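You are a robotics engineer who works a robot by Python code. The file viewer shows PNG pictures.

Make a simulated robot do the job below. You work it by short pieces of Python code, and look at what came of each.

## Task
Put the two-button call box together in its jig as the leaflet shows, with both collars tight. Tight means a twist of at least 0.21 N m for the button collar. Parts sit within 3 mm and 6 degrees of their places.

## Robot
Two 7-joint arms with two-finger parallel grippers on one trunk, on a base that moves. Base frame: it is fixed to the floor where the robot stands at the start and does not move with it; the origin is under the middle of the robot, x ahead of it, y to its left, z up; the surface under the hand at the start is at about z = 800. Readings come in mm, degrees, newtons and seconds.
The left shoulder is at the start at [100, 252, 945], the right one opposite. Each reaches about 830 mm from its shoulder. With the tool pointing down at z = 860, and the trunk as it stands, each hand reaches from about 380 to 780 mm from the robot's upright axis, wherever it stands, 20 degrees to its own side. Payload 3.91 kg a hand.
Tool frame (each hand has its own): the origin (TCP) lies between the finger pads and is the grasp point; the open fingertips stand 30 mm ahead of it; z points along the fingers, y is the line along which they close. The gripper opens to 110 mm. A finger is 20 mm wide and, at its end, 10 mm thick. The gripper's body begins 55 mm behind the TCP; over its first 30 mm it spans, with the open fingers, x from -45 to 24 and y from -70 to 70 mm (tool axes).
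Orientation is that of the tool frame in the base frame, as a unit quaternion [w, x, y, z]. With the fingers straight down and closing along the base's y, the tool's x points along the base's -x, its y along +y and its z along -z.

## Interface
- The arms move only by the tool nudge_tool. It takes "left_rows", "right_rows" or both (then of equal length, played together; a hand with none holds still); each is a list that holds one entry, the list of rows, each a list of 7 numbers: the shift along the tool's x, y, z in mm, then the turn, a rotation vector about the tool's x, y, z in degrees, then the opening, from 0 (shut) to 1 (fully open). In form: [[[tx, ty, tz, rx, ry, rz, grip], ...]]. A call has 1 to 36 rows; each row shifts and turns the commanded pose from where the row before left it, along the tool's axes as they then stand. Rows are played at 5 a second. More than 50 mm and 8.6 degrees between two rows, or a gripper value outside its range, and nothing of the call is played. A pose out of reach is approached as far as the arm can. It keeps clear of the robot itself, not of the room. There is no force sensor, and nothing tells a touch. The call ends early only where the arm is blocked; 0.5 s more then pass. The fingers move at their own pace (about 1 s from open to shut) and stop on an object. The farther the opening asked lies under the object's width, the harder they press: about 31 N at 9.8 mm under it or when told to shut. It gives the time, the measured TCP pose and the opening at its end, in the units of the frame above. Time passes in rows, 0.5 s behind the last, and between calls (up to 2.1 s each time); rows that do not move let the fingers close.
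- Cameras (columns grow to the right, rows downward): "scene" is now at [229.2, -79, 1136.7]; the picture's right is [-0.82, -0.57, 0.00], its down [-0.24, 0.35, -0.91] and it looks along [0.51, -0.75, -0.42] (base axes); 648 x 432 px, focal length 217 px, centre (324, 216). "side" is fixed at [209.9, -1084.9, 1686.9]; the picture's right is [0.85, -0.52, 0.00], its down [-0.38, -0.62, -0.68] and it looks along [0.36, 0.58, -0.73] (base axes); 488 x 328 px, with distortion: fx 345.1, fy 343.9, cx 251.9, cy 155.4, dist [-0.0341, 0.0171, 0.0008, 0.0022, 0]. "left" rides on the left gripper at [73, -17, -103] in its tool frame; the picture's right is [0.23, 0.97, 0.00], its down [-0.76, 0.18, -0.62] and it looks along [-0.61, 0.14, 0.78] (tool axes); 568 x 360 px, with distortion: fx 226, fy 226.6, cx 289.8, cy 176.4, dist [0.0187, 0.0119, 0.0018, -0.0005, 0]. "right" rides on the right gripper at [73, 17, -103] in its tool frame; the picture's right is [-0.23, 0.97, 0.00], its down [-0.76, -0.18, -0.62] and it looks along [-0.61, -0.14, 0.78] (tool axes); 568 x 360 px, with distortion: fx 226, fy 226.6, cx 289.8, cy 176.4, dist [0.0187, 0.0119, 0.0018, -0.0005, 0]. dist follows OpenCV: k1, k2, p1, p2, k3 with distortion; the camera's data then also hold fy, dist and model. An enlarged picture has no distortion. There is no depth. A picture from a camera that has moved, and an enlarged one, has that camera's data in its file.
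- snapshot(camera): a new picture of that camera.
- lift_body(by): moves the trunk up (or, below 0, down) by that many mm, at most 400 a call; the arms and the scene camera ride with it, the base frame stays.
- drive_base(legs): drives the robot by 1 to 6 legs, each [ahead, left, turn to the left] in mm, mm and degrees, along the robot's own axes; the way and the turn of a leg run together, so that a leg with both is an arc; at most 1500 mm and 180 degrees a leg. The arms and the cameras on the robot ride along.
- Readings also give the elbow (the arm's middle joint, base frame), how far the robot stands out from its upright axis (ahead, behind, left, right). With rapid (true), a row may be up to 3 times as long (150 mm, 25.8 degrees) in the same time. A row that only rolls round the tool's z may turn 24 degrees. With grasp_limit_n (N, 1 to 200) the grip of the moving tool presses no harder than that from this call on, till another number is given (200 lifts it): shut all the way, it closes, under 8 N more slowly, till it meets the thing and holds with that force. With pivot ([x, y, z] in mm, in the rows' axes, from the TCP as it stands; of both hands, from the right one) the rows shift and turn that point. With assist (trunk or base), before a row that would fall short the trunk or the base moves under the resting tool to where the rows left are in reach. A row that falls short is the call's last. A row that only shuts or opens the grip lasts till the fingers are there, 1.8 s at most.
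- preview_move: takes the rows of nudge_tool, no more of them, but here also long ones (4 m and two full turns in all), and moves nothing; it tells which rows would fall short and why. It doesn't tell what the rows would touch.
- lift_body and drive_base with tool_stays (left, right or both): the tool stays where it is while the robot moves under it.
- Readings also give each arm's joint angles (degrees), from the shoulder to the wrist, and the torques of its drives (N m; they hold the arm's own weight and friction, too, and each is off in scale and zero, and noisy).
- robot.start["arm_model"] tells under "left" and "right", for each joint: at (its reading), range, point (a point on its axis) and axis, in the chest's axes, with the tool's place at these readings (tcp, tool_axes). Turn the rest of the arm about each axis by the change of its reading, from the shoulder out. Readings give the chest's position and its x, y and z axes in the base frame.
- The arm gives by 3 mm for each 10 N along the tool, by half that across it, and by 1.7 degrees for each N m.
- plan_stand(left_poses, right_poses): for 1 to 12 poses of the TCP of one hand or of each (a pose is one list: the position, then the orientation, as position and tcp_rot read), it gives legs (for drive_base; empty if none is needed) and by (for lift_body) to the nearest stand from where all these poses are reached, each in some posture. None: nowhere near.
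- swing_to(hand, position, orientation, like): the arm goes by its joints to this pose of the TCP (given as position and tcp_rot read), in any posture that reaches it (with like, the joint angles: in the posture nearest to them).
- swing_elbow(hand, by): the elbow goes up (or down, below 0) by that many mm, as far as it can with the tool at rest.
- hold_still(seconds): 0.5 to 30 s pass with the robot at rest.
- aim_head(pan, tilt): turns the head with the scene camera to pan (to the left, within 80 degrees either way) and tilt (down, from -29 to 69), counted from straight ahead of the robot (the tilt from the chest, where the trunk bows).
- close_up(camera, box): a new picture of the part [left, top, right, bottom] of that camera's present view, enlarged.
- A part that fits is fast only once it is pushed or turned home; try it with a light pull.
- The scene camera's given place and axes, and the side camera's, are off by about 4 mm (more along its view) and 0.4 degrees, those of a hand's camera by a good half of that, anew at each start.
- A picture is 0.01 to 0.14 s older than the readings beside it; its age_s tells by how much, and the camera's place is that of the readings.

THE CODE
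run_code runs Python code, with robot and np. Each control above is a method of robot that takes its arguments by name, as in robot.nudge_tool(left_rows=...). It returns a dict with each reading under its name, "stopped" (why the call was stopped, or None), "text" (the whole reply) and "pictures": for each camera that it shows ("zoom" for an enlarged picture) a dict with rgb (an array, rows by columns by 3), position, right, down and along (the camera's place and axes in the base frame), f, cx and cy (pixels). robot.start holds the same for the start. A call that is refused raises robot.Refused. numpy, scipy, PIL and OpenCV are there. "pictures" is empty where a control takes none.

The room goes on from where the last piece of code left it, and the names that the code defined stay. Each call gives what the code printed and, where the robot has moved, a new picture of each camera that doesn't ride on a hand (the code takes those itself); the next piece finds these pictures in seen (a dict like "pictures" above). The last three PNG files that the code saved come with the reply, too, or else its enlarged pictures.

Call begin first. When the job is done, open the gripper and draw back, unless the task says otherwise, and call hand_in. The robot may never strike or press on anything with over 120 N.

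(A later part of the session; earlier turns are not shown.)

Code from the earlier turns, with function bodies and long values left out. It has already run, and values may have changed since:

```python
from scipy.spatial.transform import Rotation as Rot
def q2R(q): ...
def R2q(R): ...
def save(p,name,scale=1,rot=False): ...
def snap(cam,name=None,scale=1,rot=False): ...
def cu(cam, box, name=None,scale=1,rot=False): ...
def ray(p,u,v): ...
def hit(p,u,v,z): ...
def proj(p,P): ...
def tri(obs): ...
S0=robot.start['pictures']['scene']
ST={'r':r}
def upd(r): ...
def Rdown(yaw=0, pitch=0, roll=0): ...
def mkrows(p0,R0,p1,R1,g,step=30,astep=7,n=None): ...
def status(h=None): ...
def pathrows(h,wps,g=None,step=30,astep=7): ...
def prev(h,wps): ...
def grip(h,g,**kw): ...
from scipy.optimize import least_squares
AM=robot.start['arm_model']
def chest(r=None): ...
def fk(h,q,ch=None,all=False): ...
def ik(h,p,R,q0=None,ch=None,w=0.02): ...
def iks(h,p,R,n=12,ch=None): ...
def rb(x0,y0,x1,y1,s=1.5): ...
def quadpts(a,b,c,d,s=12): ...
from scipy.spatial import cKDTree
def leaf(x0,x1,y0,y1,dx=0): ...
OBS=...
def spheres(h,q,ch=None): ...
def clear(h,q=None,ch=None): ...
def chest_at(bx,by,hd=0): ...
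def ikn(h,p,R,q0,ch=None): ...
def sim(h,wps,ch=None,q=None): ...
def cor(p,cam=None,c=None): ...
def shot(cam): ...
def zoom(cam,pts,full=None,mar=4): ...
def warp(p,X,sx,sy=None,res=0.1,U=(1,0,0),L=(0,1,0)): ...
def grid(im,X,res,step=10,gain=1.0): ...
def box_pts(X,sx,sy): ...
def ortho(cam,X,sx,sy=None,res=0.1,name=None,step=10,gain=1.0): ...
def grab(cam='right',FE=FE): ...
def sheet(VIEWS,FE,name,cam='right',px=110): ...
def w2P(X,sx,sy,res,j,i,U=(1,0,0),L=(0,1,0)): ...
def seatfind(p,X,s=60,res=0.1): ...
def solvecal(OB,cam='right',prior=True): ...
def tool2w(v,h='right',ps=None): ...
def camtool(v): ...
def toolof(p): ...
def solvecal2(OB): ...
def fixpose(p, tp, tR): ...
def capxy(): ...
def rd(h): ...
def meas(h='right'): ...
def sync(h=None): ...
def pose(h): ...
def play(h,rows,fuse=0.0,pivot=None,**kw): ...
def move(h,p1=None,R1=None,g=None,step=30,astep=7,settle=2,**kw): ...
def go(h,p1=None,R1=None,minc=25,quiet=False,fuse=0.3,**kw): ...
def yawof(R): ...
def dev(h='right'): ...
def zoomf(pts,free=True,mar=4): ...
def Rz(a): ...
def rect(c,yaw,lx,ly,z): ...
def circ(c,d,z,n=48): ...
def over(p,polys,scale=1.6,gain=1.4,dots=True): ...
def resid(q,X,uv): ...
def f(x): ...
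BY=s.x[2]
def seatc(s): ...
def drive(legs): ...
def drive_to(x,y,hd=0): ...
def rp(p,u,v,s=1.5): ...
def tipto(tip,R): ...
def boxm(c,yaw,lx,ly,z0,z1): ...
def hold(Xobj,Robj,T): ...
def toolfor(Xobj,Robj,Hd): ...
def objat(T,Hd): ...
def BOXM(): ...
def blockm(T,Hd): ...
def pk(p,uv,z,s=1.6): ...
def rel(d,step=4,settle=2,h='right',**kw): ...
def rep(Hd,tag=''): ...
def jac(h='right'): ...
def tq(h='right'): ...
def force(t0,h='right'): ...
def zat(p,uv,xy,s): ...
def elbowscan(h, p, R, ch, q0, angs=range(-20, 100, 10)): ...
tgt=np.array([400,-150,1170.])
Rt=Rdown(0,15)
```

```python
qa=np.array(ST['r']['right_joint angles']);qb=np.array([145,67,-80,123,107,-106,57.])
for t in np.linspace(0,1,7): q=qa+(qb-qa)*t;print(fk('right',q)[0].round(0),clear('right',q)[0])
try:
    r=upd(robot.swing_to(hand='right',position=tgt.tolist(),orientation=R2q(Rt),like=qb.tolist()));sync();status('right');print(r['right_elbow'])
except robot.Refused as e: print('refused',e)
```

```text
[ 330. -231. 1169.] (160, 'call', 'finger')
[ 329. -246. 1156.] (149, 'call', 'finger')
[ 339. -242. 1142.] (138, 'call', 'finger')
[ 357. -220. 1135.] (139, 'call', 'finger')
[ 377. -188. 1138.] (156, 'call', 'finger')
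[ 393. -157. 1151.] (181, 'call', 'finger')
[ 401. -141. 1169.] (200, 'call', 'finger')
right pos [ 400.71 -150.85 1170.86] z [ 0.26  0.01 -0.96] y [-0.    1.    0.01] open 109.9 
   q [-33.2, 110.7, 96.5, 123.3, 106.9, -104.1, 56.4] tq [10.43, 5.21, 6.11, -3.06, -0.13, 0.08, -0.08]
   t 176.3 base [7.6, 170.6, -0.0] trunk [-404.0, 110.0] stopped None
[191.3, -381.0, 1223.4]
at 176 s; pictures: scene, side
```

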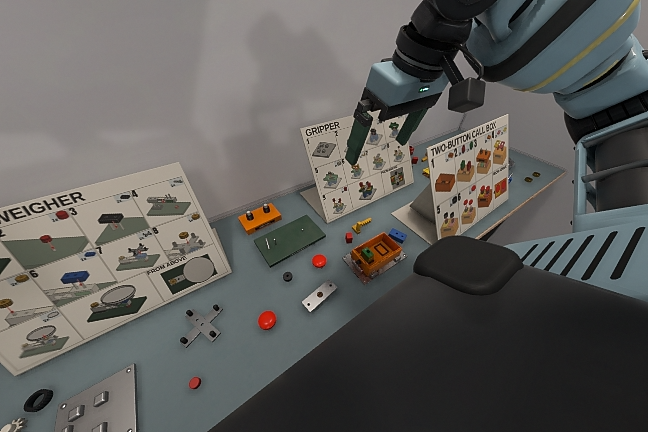

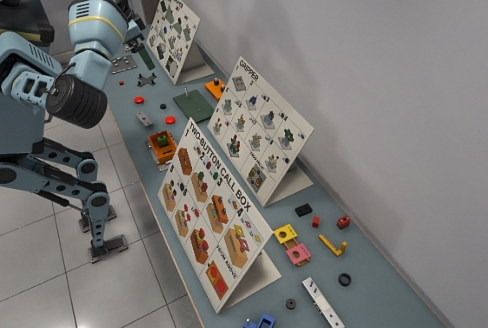

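```python
qa=np.array([0.8, 96.1, 68.0, 125.0, 114.4, -112.6, 44.9]);qb=np.array([135,67,-70,123,105,-109,57.])
for t in (0.15,0.35,0.55,0.75,1.0):
    q=qa+(qb-qa)*t;p,R=fk('right',q);U,_,Vt=np.linalg.svd(R);R=U@Vt
    try:
        r=upd(robot.swing_to(hand='right',position=p.tolist(),orientation=R2q(R),like=q.tolist()));sync()
        print(p.round(0),q.round(0),r['right_joint angles'],r['right_elbow'],r['stopped'],clear('right')[0])
        if np.abs(np.array(r['right_joint angles'])-q).max()>40: break
    except robot.Refused as e: print('refused',e);break
```

```text
[ 328. -246. 1166.] [  21.   92.   47.  125.  113. -112.   47.] [6.5, 91.1, 60.9, 125.0, 112.2, -112.0, 46.6] [92.0, -412.6, 1177.2] None (153, 'call', 'finger')
[ 337. -246. 1154.] [  48.   86.   20.  124.  111. -111.   49.] [65.3, 106.1, -10.1, 124.4, 118.9, -91.9, 39.9] [36.2, -403.4, 1233.9] None (144, 'call', 'finger')
[ 359. -219. 1145.] [  75.   80.   -8.  124.  109. -111.   52.] [49.4, 104.4, 3.0, 124.0, 119.3, -87.3, 41.2] [62.9, -401.0, 1240.1] None (142, 'call', 'finger')
[ 383. -183. 1153.] [ 101.   74.  -36.  124.  107. -110.   54.] [101.9, 75.8, -38.4, 123.8, 107.3, -107.7, 53.1] [166.2, -396.1, 1157.0] None (163, 'call', 'finger')
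[ 398. -145. 1187.] [ 135.   67.  -70.  123.  105. -109.   57.] [124.5, 65.6, -59.8, 123.5, 102.7, -112.5, 58.0] [220.0, -374.1, 1208.9] None (200, 'call', 'upper')
at 188 s; pictures: scene, side
```

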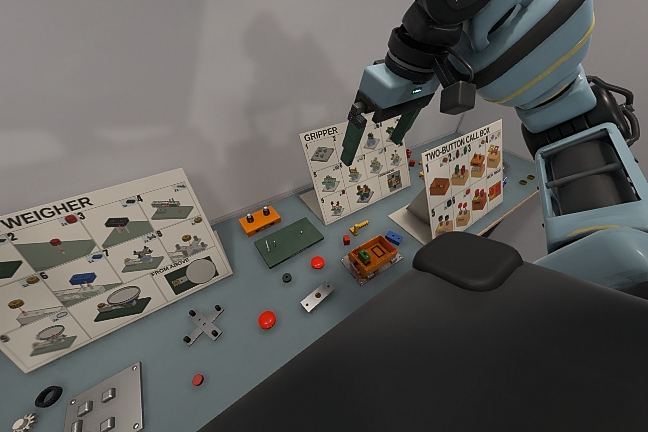

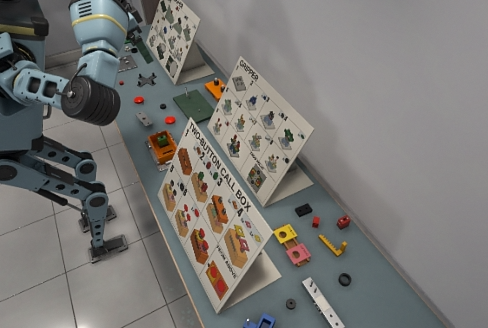

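```python
go('right',[430,-20,1170],Rdown(0,15))
print(ST['r']['stands out'],ST['r']['right_elbow'],ST['r']['left_elbow'],ST['r']['trunk travel left (down, up)'])
drive_to(10,-540)
upd(robot.aim_head(pan=-25,tilt=35));print(ST['r']['head pan, tilt'],ST['r']['stands out'])
```

```text
at [ 429.87  -19.99 1170.35] clear (178, 'call', 'upper') q [135.1, 45.7, -75.2, 119.3, 102.3, -104.0, 75.5]
[449.0, 284.0, 643.0, 540.0] [303.0, -299.0, 1250.1] [165.4, 742.4, 1187.5] [-417.0, 98.0]
base [16.7, -530.1, 0.6] None R [ 435.42 -720.47 1170.64] L [ 388.9 -151.2 1169.9] (75, 'call', 'finger') (192, 'call', 'finger')
[-25.0, 35.0] [449.0, 284.0, 643.0, 541.0]
at 198 s; pictures: scene, side
```

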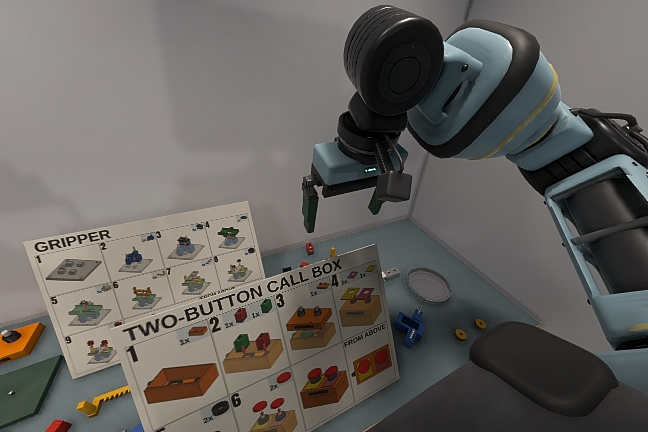

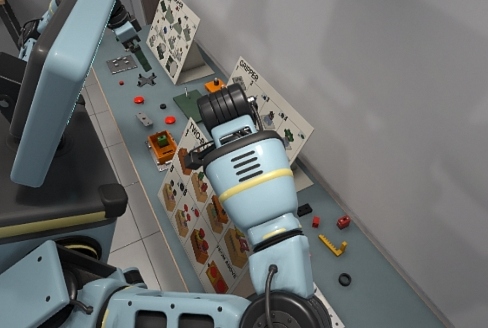

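```python
drive_to(105,-570)
print(ST['r']['right_elbow'],ST['r']['stands out'],ST['r']['chest position'])
go('right',[620,-780,1130],Rdown(0,5))
go('right',[670,-790,1000],Rdown(0,5))
pA=shot('right');save(pA,'a.png',1.5,True)
RV=[zoomf(box_pts([725,-757,820],60,60))]
```

```text
base [105.0, -573.1, -0.4] None R [ 521.79 -766.62 1169.72] L [ 482.9 -195.7 1167.8] (109, 'call', 'finger') (152, 'call', 'finger')
[397.1, -1047.0, 1250.7] [449.0, 284.0, 643.0, 541.0] [142.9, -574.7, 1162.8]
at [ 619.96 -779.79 1130.38] clear (144, 'wall', 'body') q [132.4, 39.0, -82.7, 94.9, 100.4, -103.5, 57.5]
at [ 669.9  -789.79 1000.3 ] clear (93, 'wall', 'body') q [122.0, 38.3, -90.1, 90.1, 90.6, -90.2, 51.6]
at 203 s; pictures: scene, side, a.png
```

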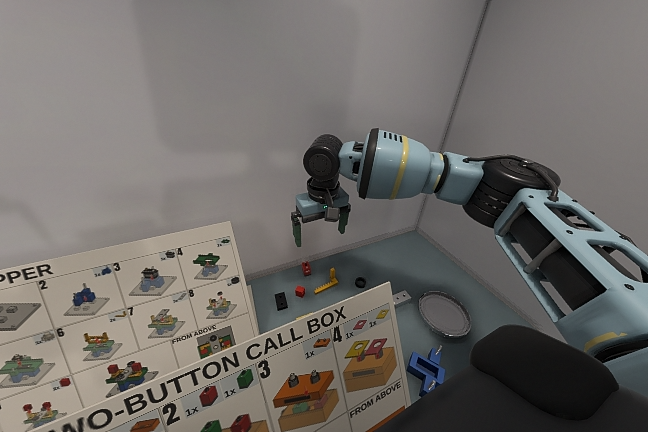

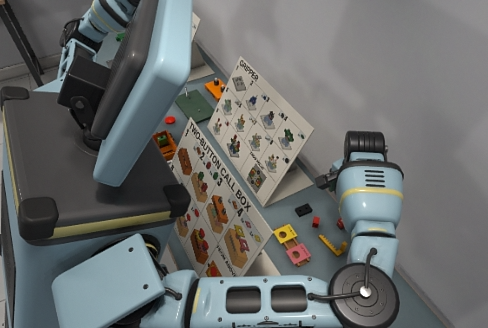

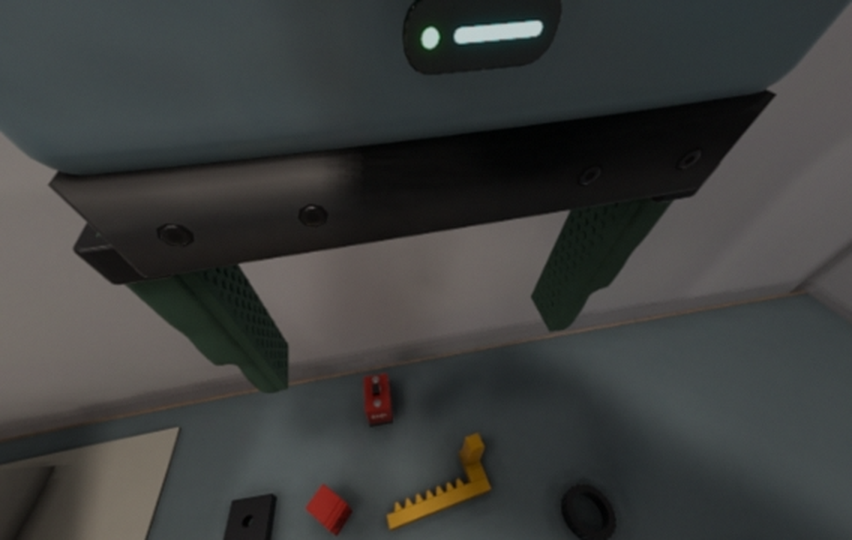

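```python
print(hit(pA,*rp(pA,377,387),834))
grip('right',42/110)
go('right',[712,-758,910],Rdown(0,10))
RV.append(zoomf(box_pts([720,-757,820],60,60)))
X=[722,-757,834]
save(np.hstack([grid(warp(p,X,60,50,0.1),X,0.1,10,1.5) for p in RV]),'b.png')
```

```text
[ 724.22 -764.75  834.  ]
at [ 712.22 -757.45  910.19] clear (58, 'wall', 'body') q [112.8, 30.9, -93.4, 81.4, 80.2, -78.3, 51.5]
at 205 s; pictures: scene, side, b.png
```

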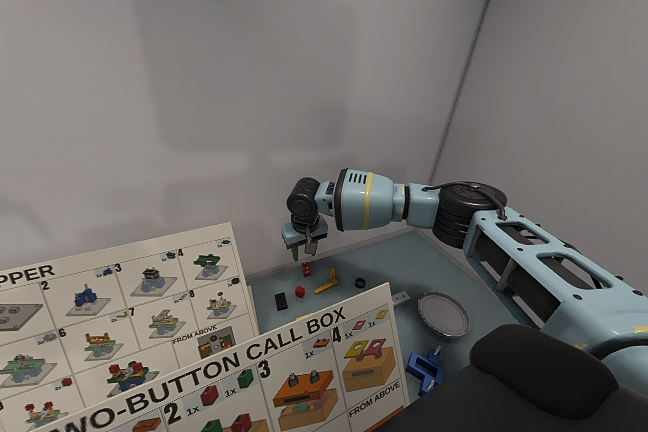

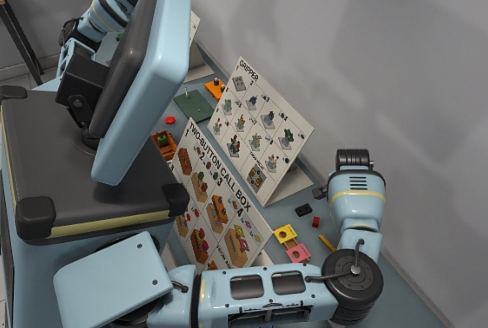

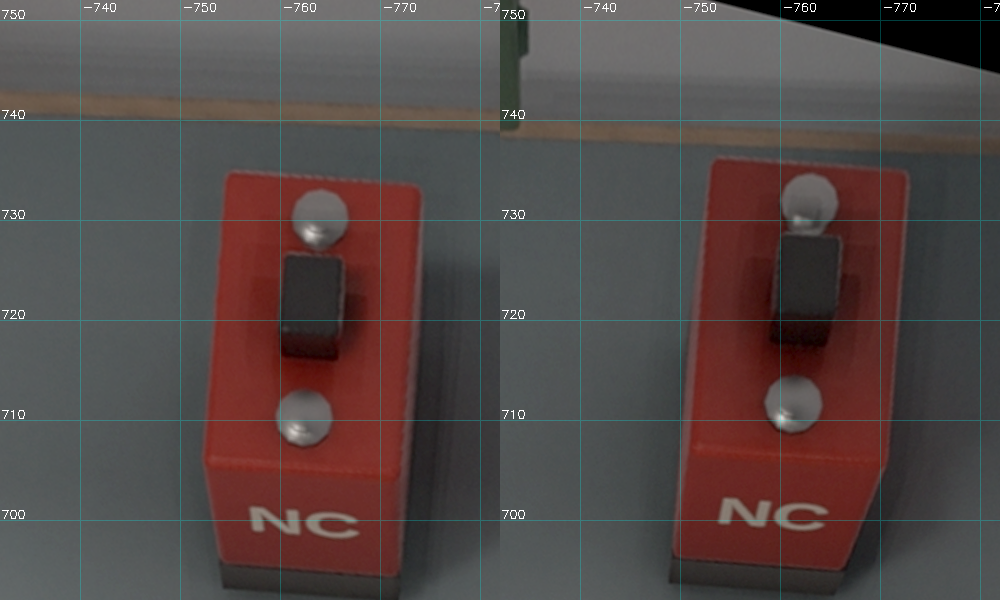

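```python
OBS['wall']=quadpts((753,-1400,800),(841,800,800),(841,800,1500),(753,-1400,1500),15);TREE={k:cKDTree(v) for k,v in OBS.items()}
Rc=np.array([720.8,-762.2]);Ry=-4.3;R=Rdown(Ry,10)
off=Rz(Ry)[:2,0]*1.4
go('right',tipto([*(Rc+off),848],R),R,minc=15,step=10)
pz=zoomf(box_pts([*Rc,825],60,60));save(over(pz,boxm(Rc,Ry,29.6,19.8,800.5,834),1.4),'a.png')
```

```text
at [ 717.07 -761.61  877.57] clear (25, 'wall', 'body') q [109.6, 30.0, -93.9, 78.8, 77.7, -76.1, 54.6]
at 207 s; pictures: scene, side, a.png
```

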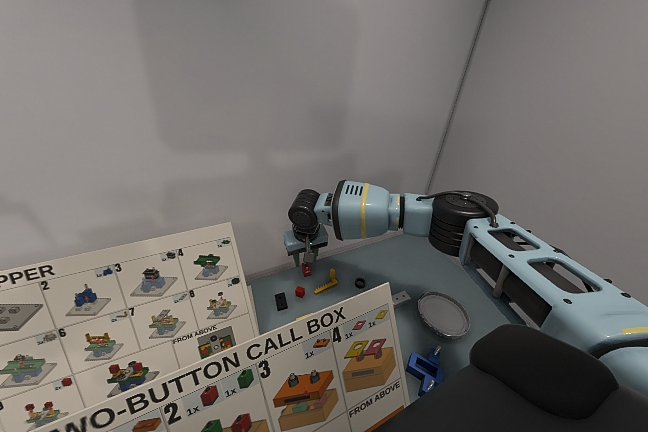

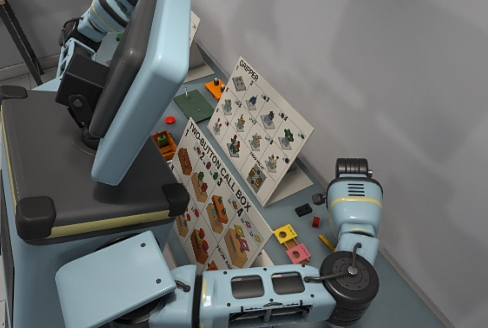

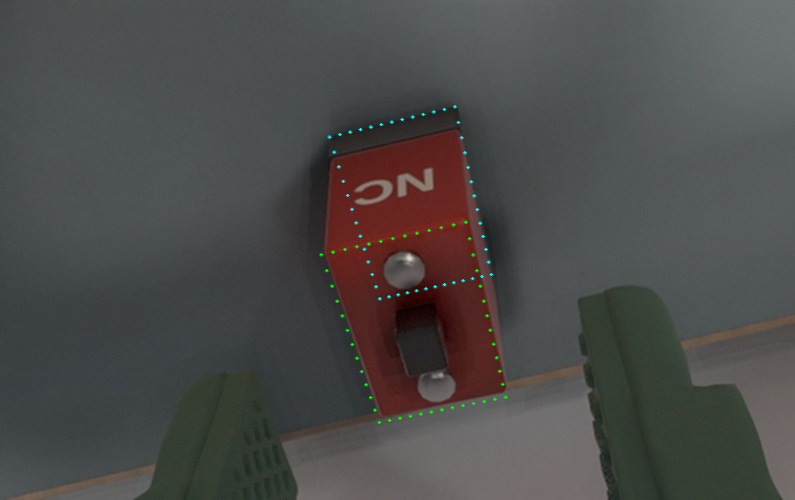

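```python
Rc=Rc+[0,0.3]
go('right',tipto([*(Rc+off),818],R),R,minc=15,step=8)
r=grip('right',0,grasp_limit_n=20);r=grip('right',0,grasp_limit_n=200);print(r['right_opening'],dev())
pg=zoomf(box_pts([*Rc,825],60,60),mar=12);TG=pg['tool']
HR=hold([*Rc,800.5],Rz(Ry),TG);print(HR)
save(over(pg,blockm(TG,HR),1.4),'a.png')
p,R=pose('right');go('right',p+[0,0,50],R,minc=15,step=10)
go('right',[660,-770,960],R)
```

```text
at [ 717.01 -761.7   847.36] clear (25, 'wall', 'body') q [106.6, 29.3, -94.4, 77.1, 75.7, -73.5, 54.3]
19.1 (array([ 0.77,  0.3 , -0.63]), array([ 0.01,  0.03, -0.27]))
(array([ 4.8 , -0.13, 46.31]), array([[-0.98,  0.  , -0.17],
       [ 0.  ,  1.  , -0.  ],
       [ 0.17, -0.  , -0.98]]))
at [ 717.13 -761.55  897.14] clear (25, 'wall', 'body') q [111.3, 30.5, -93.2, 79.8, 78.7, -78.0, 55.1]
at [ 659.83 -770.07  959.88] clear (81, 'wall', 'body') q [116.5, 38.7, -91.1, 97.1, 81.5, -84.7, 63.1]
at 212 s; pictures: scene, side, a.png
```

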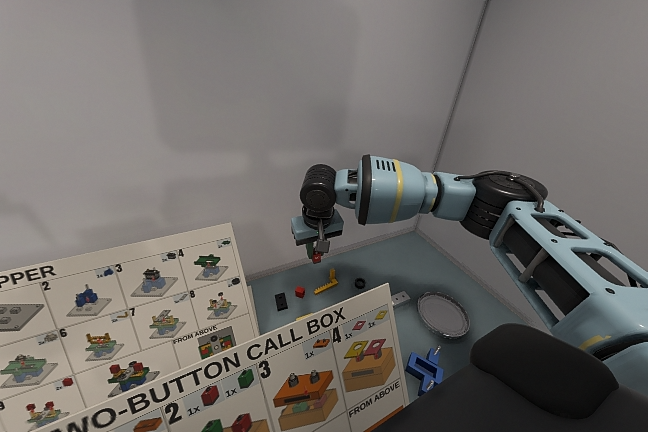

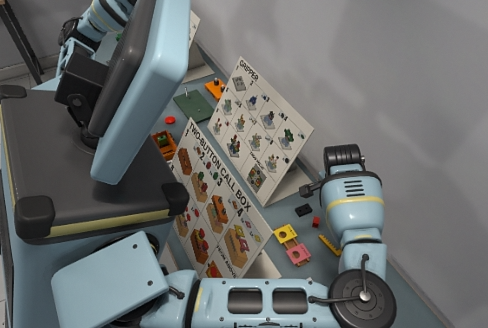

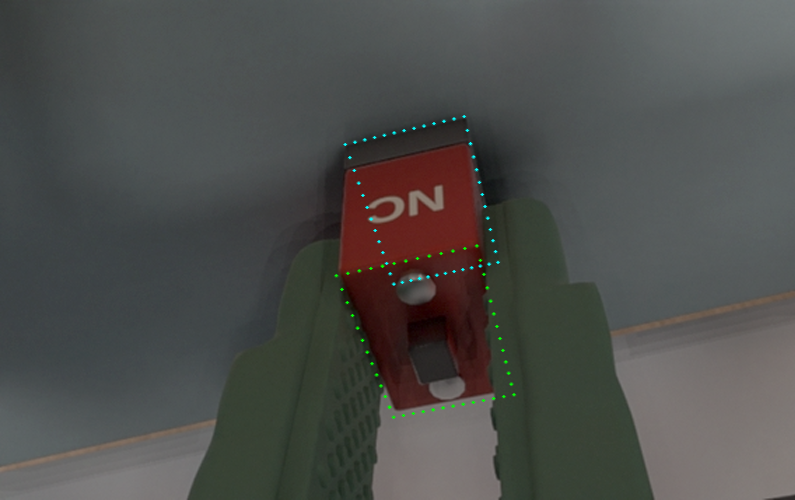

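```python
go('right',[600,-800,1000],Rdown(88,10))
pB=shot('right');save(pB,'a.png',1.5,True)
PV=[zoomf(box_pts([555,-737,812],90,150))]
X=[555,-737,812]
save(grid(warp(PV[0],X,110,170,0.2),X,0.2,10,1.5),'b.png')
```

```text
at [ 599.88 -800.19  999.87] clear (86, 'call', 'rail') q [119.4, 50.5, -86.7, 105.0, 99.0, -86.6, -33.6]
at 216 s; pictures: scene, side, a.png, b.png
```

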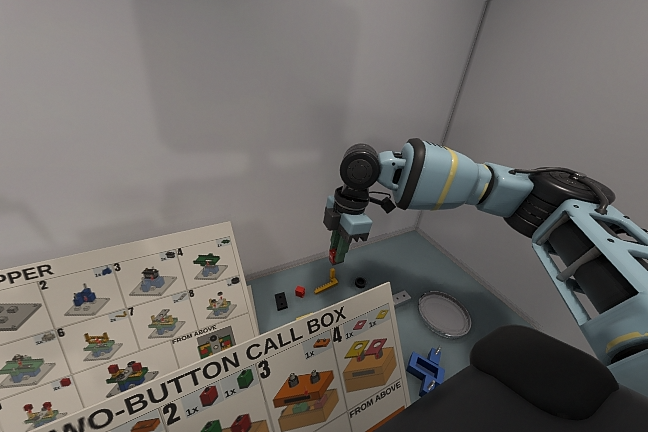

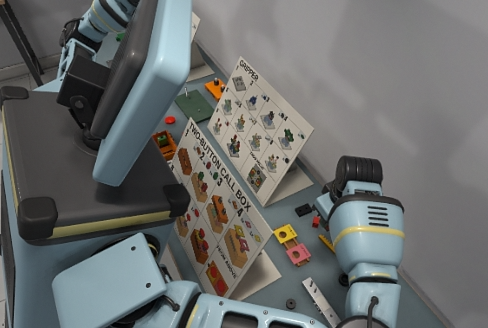

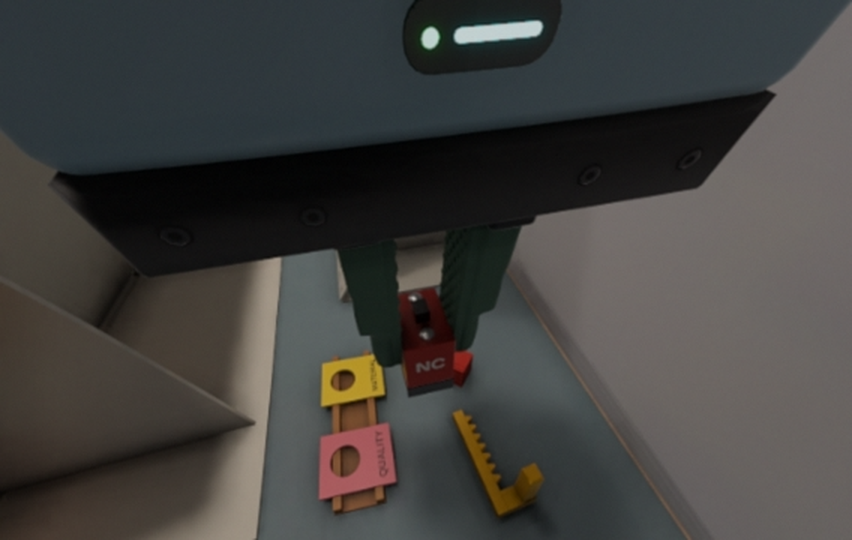

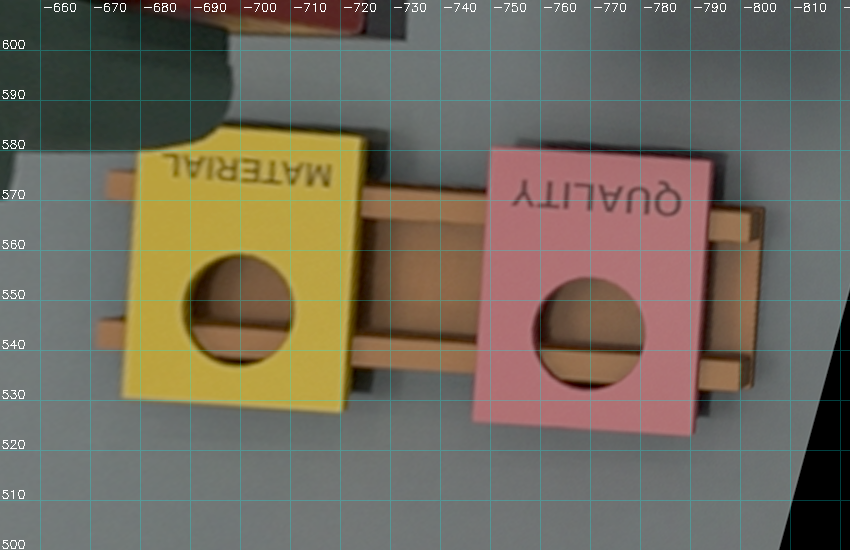

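```python
def leaf2(x0,x1,y0,y1,dx):
    ym=(y0+y1)/2
    return np.vstack([quadpts((x0,y0,803),(x0+dx,y1,803),(x1+dx,y1,1063),(x1,y0,1063)),quadpts((x0+180+dx/2,ym,803),(x0+dx/2,ym,803),(x1-20+dx/2,ym,1020),(x1-19+dx/2,ym,1020))])
print(hit(pB,*rp(pB,254,424),802),hit(pB,*rp(pB,258,530),802),hit(pB,*rp(pB,280,270),802))
OBS['call']=leaf2(298,446,-372,-795,-5);OBS['grip']=leaf2(570,720,-172,-595,-12);OBS['weigh']=leaf2(585,732,563,141,-15);TREE={k:cKDTree(v) for k,v in OBS.items()}
go('right',[600,-790,1150],Rdown(0,10))
go('right',[530,-760,1175],Rdown(0,12))
drive_to(15,-300)
drive_to(10,130)
upd(robot.aim_head(pan=-35,tilt=45));
tp,tR=toolfor([*seatc(-1),865],Rz(BY),HR)
print(sim('right',[([420,-150,1100],tR),([390,-225,980],tR),(tp,tR),(tp-[0,0,60],tR)]))
```

```text
[ 468.33 -715.22  802.  ] [ 479.13 -794.38  802.  ] [ 481.33 -504.56  802.  ]
at [ 599.74 -790.03 1149.8 ] clear (131, 'rwall', 'upper') q [138.7, 43.7, -85.9, 102.2, 102.0, -100.1, 59.5]
at [ 530.19 -760.24 1174.93] clear (115, 'call', 'finger') q [142.8, 44.0, -82.6, 114.2, 107.7, -101.6, 72.3]
base [11.0, -301.5, 0.6] None R [ 438.56 -482.54 1175.54] L [ 383.8   81.8 1169.7] (81, 'call', 'finger') (316, 'weigh', 'finger')
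base [9.8, 127.5, -0.4] None R [ 439.28  -58.04 1175.09] L [ 390.6  506.8 1169. ] (186, 'call', 'upper') (319, 'weigh', 'finger')
((65, 'call', 'rail'), np.float64(0.0), array([ 111.,   81., -107.,  131.,   66.,  -69.,   57.]))
at 231 s; pictures: scene, side
```

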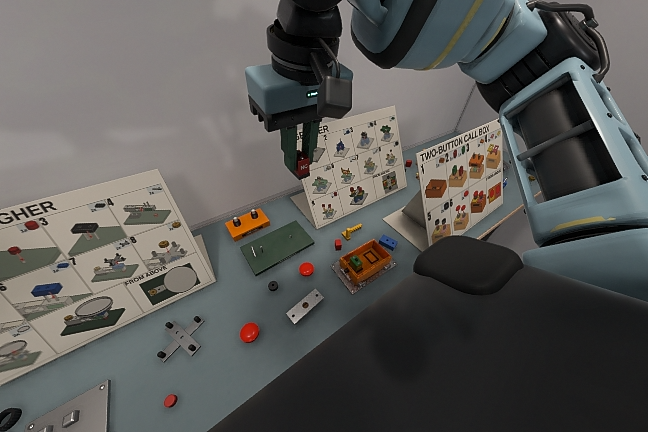

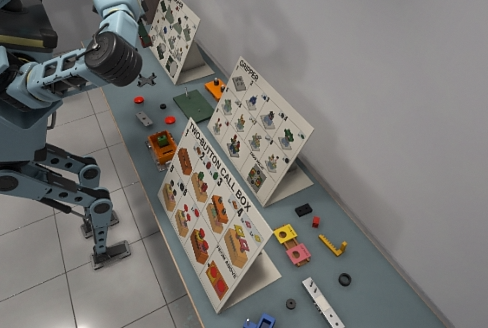

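```python
def leaf2(x0,x1,y0,y1,dx):
    return np.vstack([quadpts((x0,y0,803),(x0+dx,y1,803),(x1+dx,y1,1063),(x1,y0,1063))]+[quadpts((x0+178+dx/2,ym,803),(x0+dx/2,ym,803),(x1-15+dx/2,ym,1035),(x1-14+dx/2,ym,1035)) for ym in (y0-80,y1+80)])
OBS['call']=leaf2(298,446,-372,-795,-5);OBS['grip']=leaf2(570,720,-172,-595,-12);OBS['weigh']=leaf2(585,732,563,141,-15);TREE={k:cKDTree(v) for k,v in OBS.items()}
BC=np.array([385.2,-204.0])
go('right',[420,-150,1100],tR);go('right',[390,-225,980],tR)
go('right',*toolfor([*seatc(-1),860],Rz(BY),HR))
pz=zoomf(box_pts([390,-225,830],80,90));save(over(pz,BOXM()+blockm(pz['tool'],HR),1.6),'a.png');print(ST['r']['right_opening'])
```

```text
at [ 420.13 -149.74 1100.19] clear (173, 'call', 'finger') q [134.8, 62.9, -84.2, 125.5, 101.4, -98.8, 65.6]
at [ 390.48 -224.8   979.48] clear (86, 'call', 'rail') q [120.2, 81.7, -90.5, 134.2, 85.2, -86.3, 54.6]
at [ 387.01 -232.82  906.39] clear (68, 'call', 'rail') q [110.4, 82.9, -95.6, 133.8, 73.4, -76.6, 55.0]
19.1
at 235 s; pictures: scene, side, a.png
```

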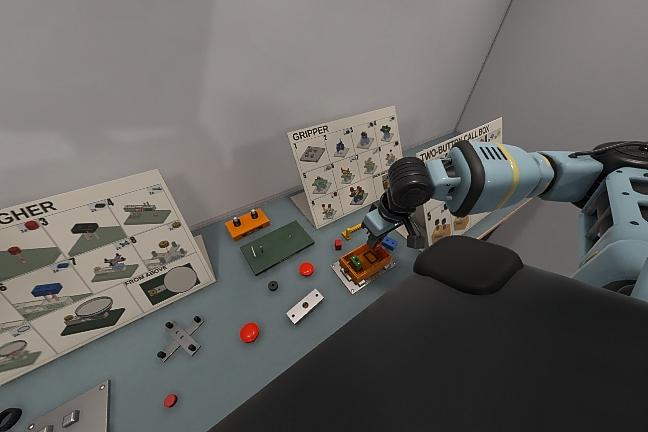

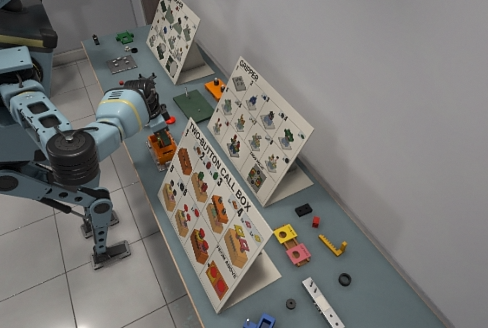

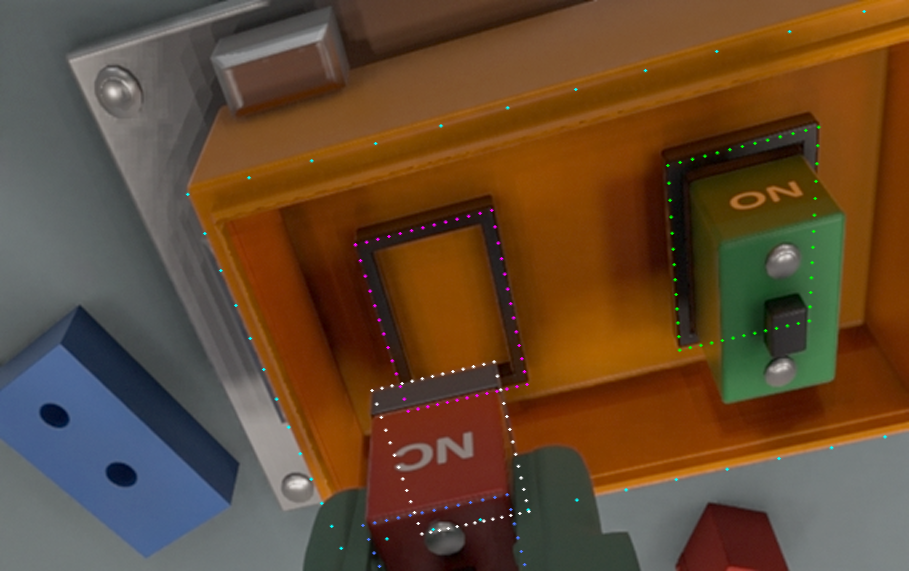

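```python
go('right',*toolfor([*seatc(-1),830],Rz(BY),HR),step=10)
go('right',*toolfor([*seatc(-1),818],Rz(BY),HR),step=5)
pz=zoomf(box_pts([*seatc(-1),822],45,40));save(over(pz,[],1.6,1.7),'a.png');print(objat(pz['tool'],HR)[0],seatc(-1));T0=tq()
```

```text
at [ 386.04 -233.27  876.57] clear (66, 'call', 'rail') q [111.2, 81.9, -102.8, 132.7, 68.9, -72.0, 56.4]
at [ 386.77 -232.57  864.37] clear (67, 'call', 'rail') q [109.6, 81.0, -103.4, 131.5, 67.8, -70.5, 57.1]
[ 389.99 -231.98  817.81] [ 390.  -233.3]
at 238 s; pictures: scene, side, a.png
```

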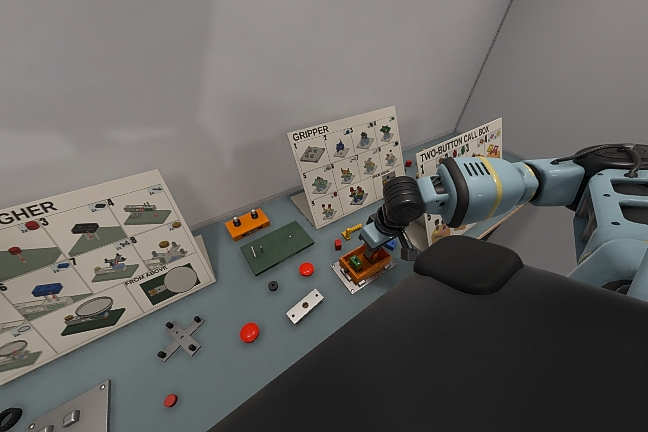

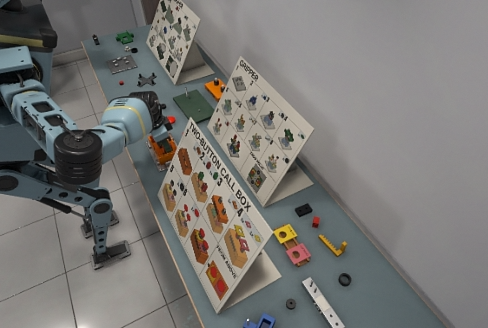

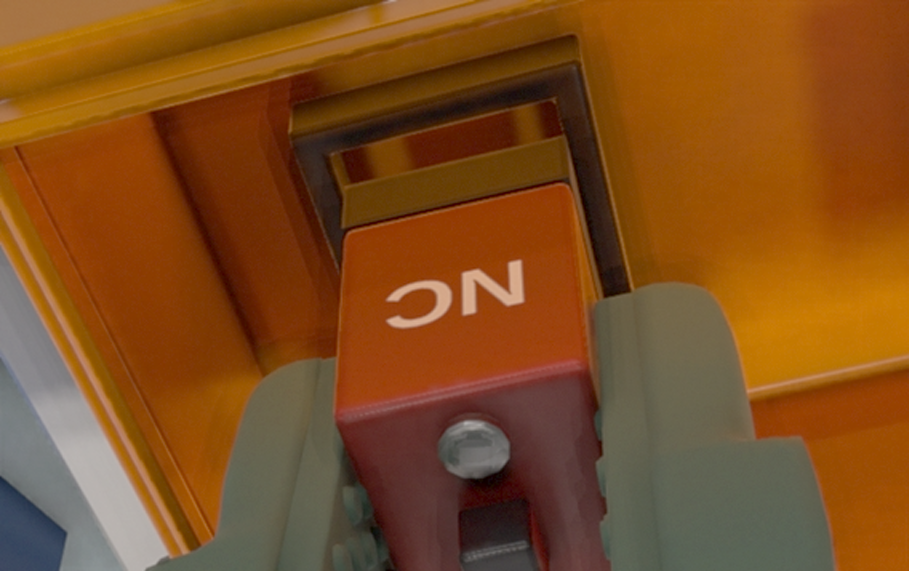

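```python
zb=objat(pz['tool'],HR)[0][2]
a=[pk(pz,u,814.6) for u in [(327,153),(555,98)]];b=[pk(pz,u,zb) for u in [(343,188),(565,135)]]
d=np.mean(a,0)-np.mean(b,0);print(a,b,d)
rel([d[0]+0.3,d[1],-1.8])
pz=zoomf(box_pts([*seatc(-1),822],45,40));save(over(pz,[],1.4,1.7),'a.png');print(objat(pz['tool'],HR)[0]);T0=tq()
```

```text
[array([ 373.17, -242.39,  814.6 ]), array([ 374.05, -221.48,  814.6 ])] [array([ 375.09, -241.47,  817.81]), array([ 375.92, -221.24,  817.81])] [-1.9  -0.58 -3.21]
[ 388.37 -232.82  816.35]
at 238 s; pictures: scene, side, a.png
```

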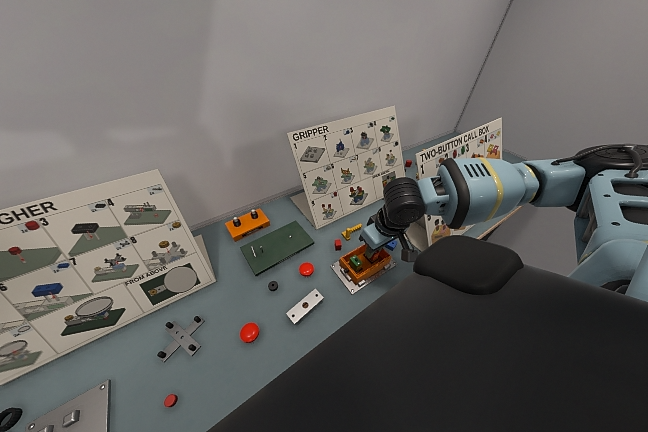

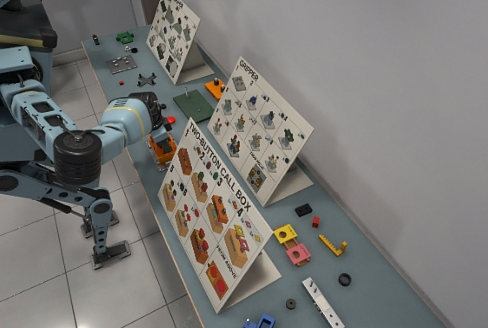

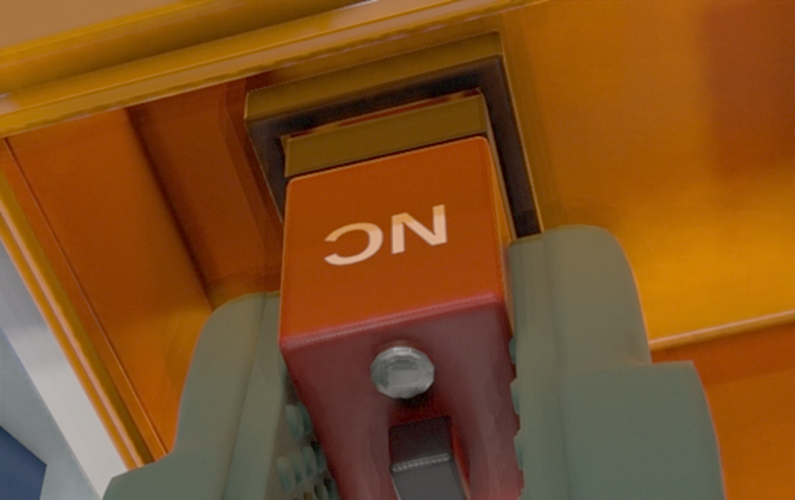

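```python
rel([0.6,-0.3,0])
for i in range(3):
    rel([0,0,-2.2],step=1.2);F=force(T0);print(objat(pose('right'),HR)[0],dev()[0],F)
    if F[2]<-5: break
pz=zoomf(box_pts([*seatc(-1),822],45,40),free=False);save(over(pz,[],1.2,1.7),'a.png')
```

```text
[ 389.01 -233.68  813.93] [ 0.43  0.64 -0.16] [ 0.2   0.04 -0.29]
[ 389.01 -233.68  811.73] [0.54 0.77 0.68] [ 0.08 -0.04 -0.39]
[ 389.01 -233.68  809.53] [0.44 0.74 0.2 ] [-0.21 -0.34  0.25]
at 242 s; pictures: scene, side, a.png
```

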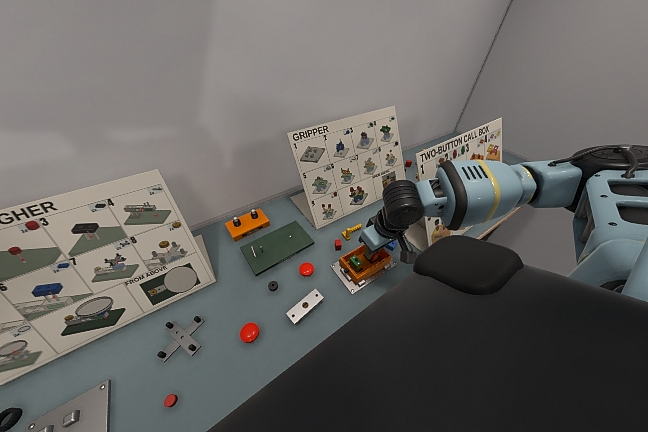

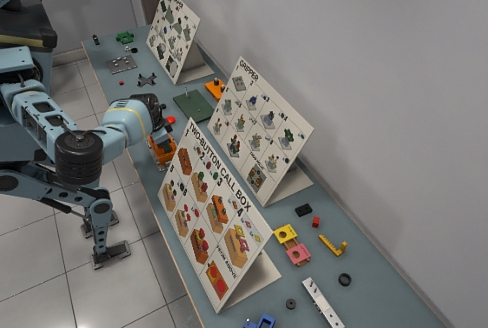

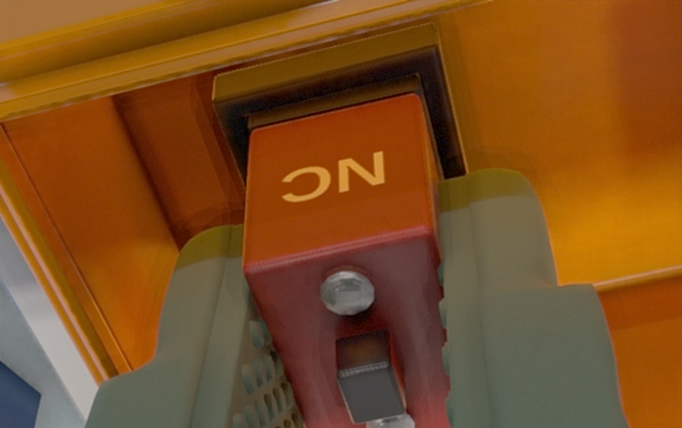

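```python
zs=0
for i in range(8):
    rel([0,0,-2],step=1);zs+=2;F=force(T0);d,a=dev();print(objat(pose('right'),HR)[0][2].round(1),(objat(pose('right'),HR)[0][2]+d[2]).round(1),a,F,tq())
    if F[2]<-28: break
pz=zoomf(box_pts([*seatc(-1),822],45,40),free=False);im1=over(pz,[],1.0,1.7)
rel([0,0,zs-0.5],step=3);print(force(T0))
pz=zoomf(box_pts([*seatc(-1),822],45,40),free=False);save(np.hstack([im1,over(pz,[],1.0,1.7)]),'a.png')
```

```text
807.5 809.2 [-0.07 -0.05 -0.15] [ 0.12  0.27 -4.01] [ 7.51  0.89  5.28  1.16  0.07  0.16 -0.03]
805.5 809.2 [-0.07 -0.08 -0.14] [ 0.73  0.94 -8.58] [ 6.3   0.55  4.04  1.    0.13  0.26 -0.03]
803.5 809.2 [-0.09 -0.12 -0.14] [  0.83   1.37 -13.  ] [ 4.88  0.58  2.76  0.89  0.26  0.38 -0.03]
801.5 809.1 [-0.12 -0.16 -0.14] [  1.64   2.29 -17.71] [3.6  0.08 1.61 0.83 0.27 0.51 0.01]
799.5 809.5 [-0.12 -0.31 -0.15] [  1.37   1.12 -22.6 ] [ 1.93  0.41  0.11  0.08  0.39  0.19 -0.02]
797.5 809.6 [-0.12 -0.34 -0.14] [  1.72   1.78 -27.08] [ 0.65  0.11 -1.17 -0.03  0.49  0.27 -0.04]
795.5 809.5 [-0.12 -0.42 -0.13] [  2.13   2.29 -31.57] [-0.81  0.   -2.29 -0.18  0.58  0.38 -0.04]
[-1.59  1.34 -2.41]
at 249 s; pictures: scene, side, a.png
```

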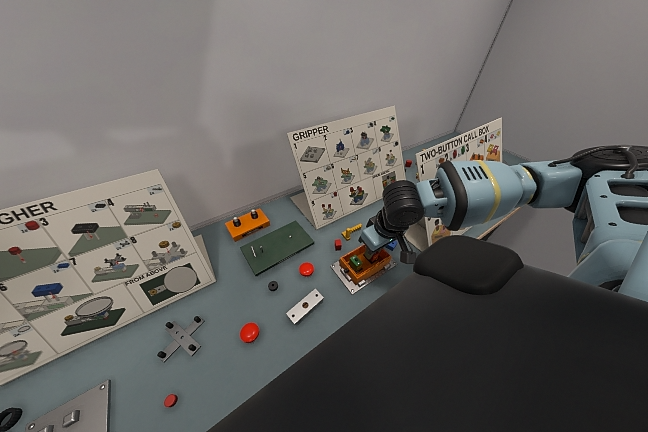

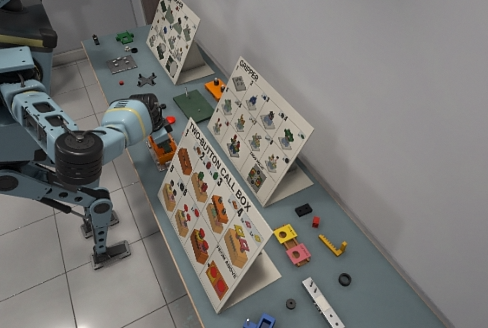

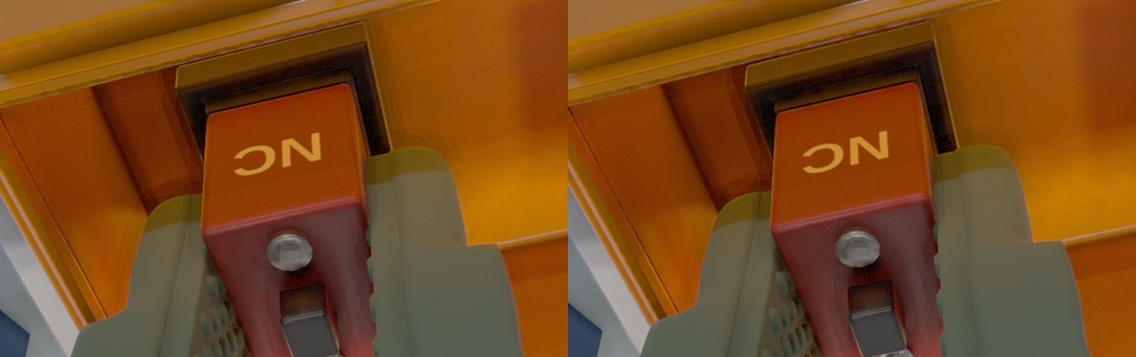

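```python
rel([0,0,4],step=1);print(force(T0),dev())
pz=zoomf(box_pts([*seatc(-1),822],45,40),free=False);save(np.hstack([im1,over(pz,[],1.0,1.7)]),'a.png')
rel([0,0,-6],step=1);print(force(T0));rel([0,0,1.8],step=1);print(force(T0))
```

```text
[-0.11 -0.41  1.6 ] (array([ 0.3 ,  0.63, -0.52]), array([-0.04,  0.05, -0.2 ]))
[-2.22  0.87 -4.07]
[-2.6   1.22 -2.56]
at 253 s; pictures: scene, side, a.png
```

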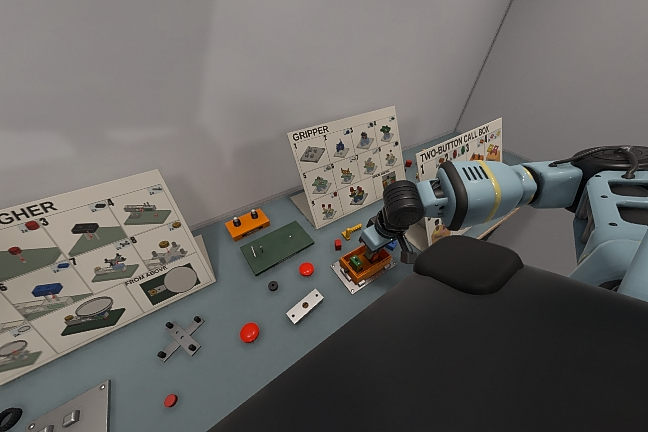

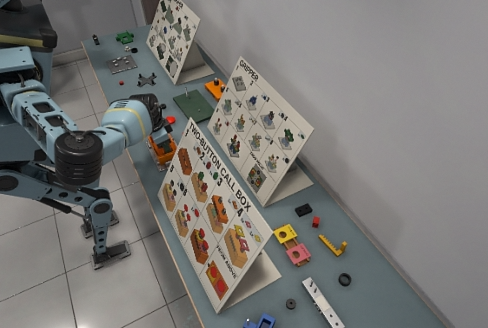

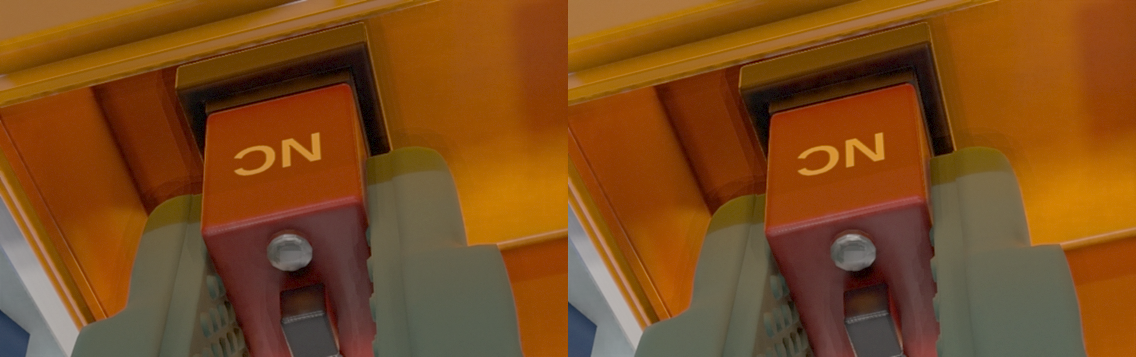

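```python
grip('right',27/110);rel([0,0,12],step=4);rel([0,0,45],step=15,fuse=0.3);grip('right',1)
BV=[]
for p,R in [([392,-204,925],Rdown(0)),([392,-200,925],Rdown(-90))]:
    go('right',p,R);BV.append(zoomf(box_pts([386,-204,843],85,130)))
for n,p in zip('ab',BV): save(over(p,[rect(BC,BY,71.7,119.6,841.1)],1.8),n+'.png')
```

```text
at [ 392.16 -203.95  925.16] clear (94, 'call', 'rail') q [116.2, 74.4, -94.5, 128.9, 87.0, -86.3, 54.3]
at [ 392.49 -199.88  924.78] clear (104, 'call', 'fore') q [115.1, 73.6, -94.0, 128.9, 86.6, -86.2, 145.3]
at 262 s; pictures: scene, side, a.png, b.png
```

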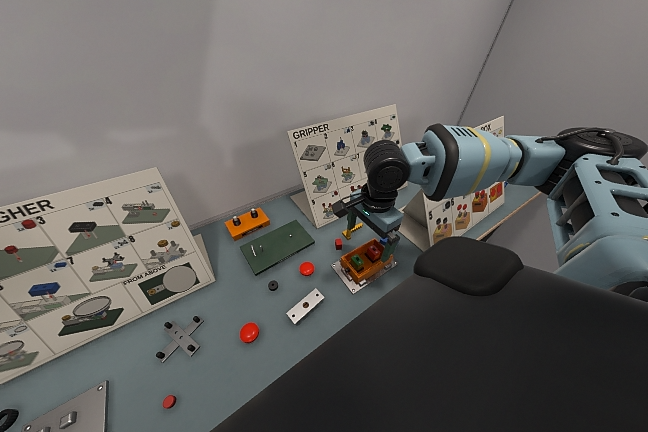

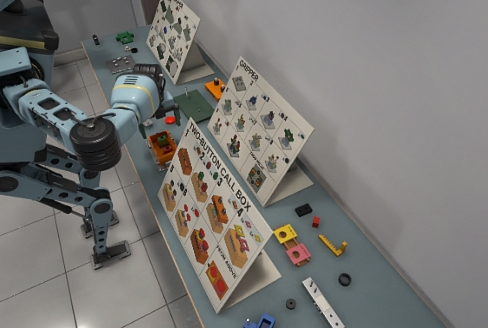

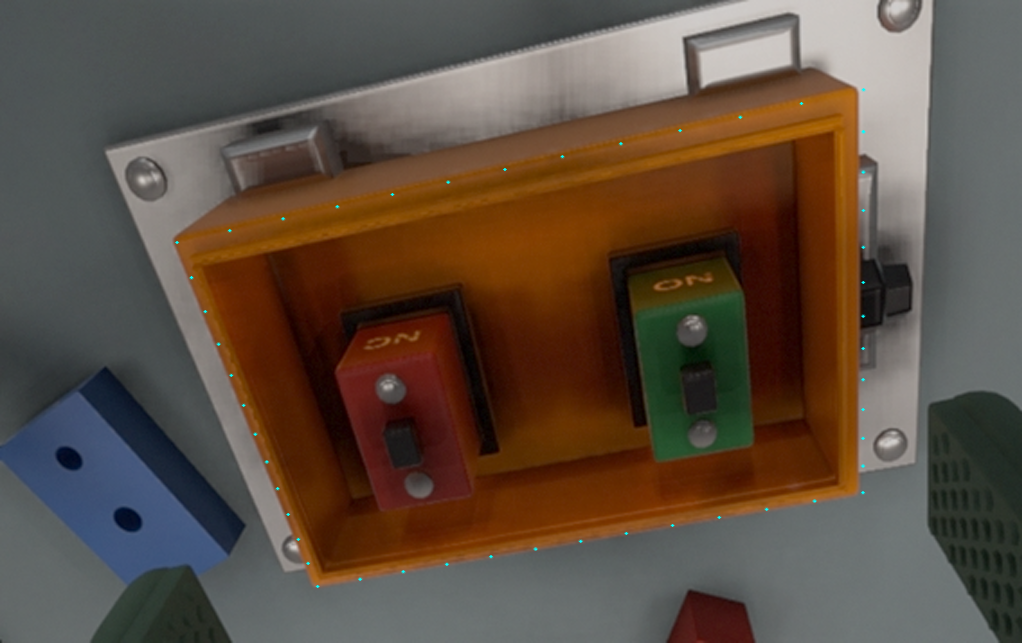

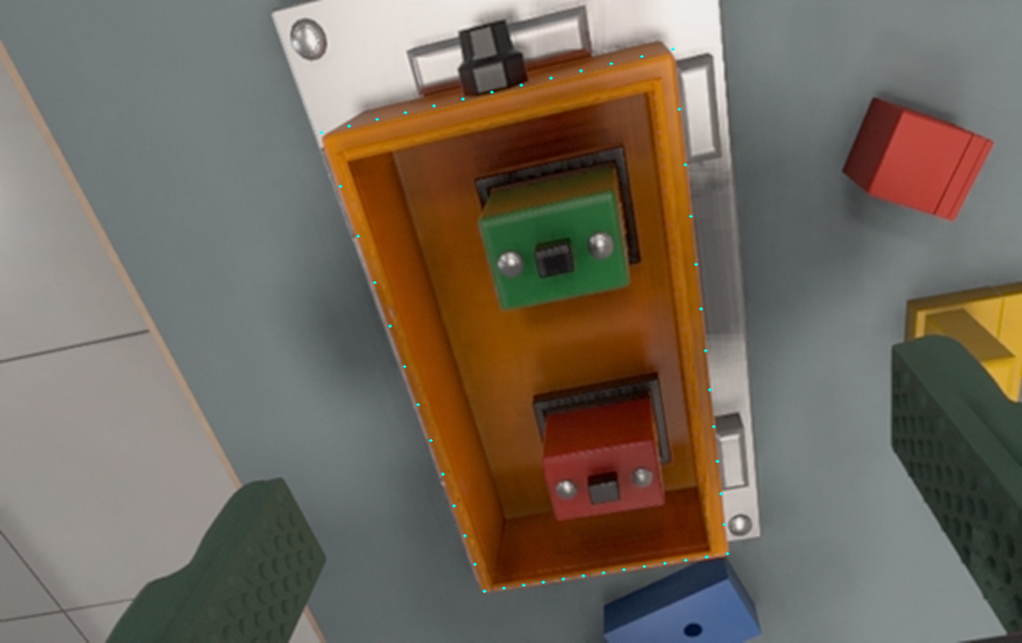

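```python
BC=np.array([385.0,-204.6])
go('right',[410,-150,1020],Rdown(-45))
drive_to(105,200)
upd(robot.aim_head(pan=-15,tilt=40));
grip('right',92/110)
LV=[]
for p,R in [([690,0,930],Rdown(0,8)),([700,-10,925],Rdown(-90,10))]:
    go('right',p,R,minc=20);LV.append(zoomf(box_pts([703,5,825],90,135)))
Lc=np.array([703.,5]);Ly=-3
for n,p in zip('ab',LV): save(over(p,[],1.8),n+'.png')
```

```text
at [ 410.04 -149.74 1020.48] clear (135, 'call', 'fore') q [124.5, 63.4, -86.1, 125.8, 99.6, -96.9, 108.0]
base [106.7, 202.9, 0.2] None R [ 506.81  -72.57 1020.12] L [ 481.1  584.  1169.3] (85, 'call', 'upper') (242, 'weigh', 'finger')
at [689.6   -0.17 930.19] clear (69, 'weigh', 'rail') q [114.6, 37.4, -91.8, 89.5, 82.3, -82.4, 52.9]
at [699.84  -9.97 924.79] clear (36, 'weigh', 'cam') q [113.6, 29.7, -91.3, 77.6, 81.9, -94.2, 138.0]
at 274 s; pictures: scene, side, a.png, b.png
```

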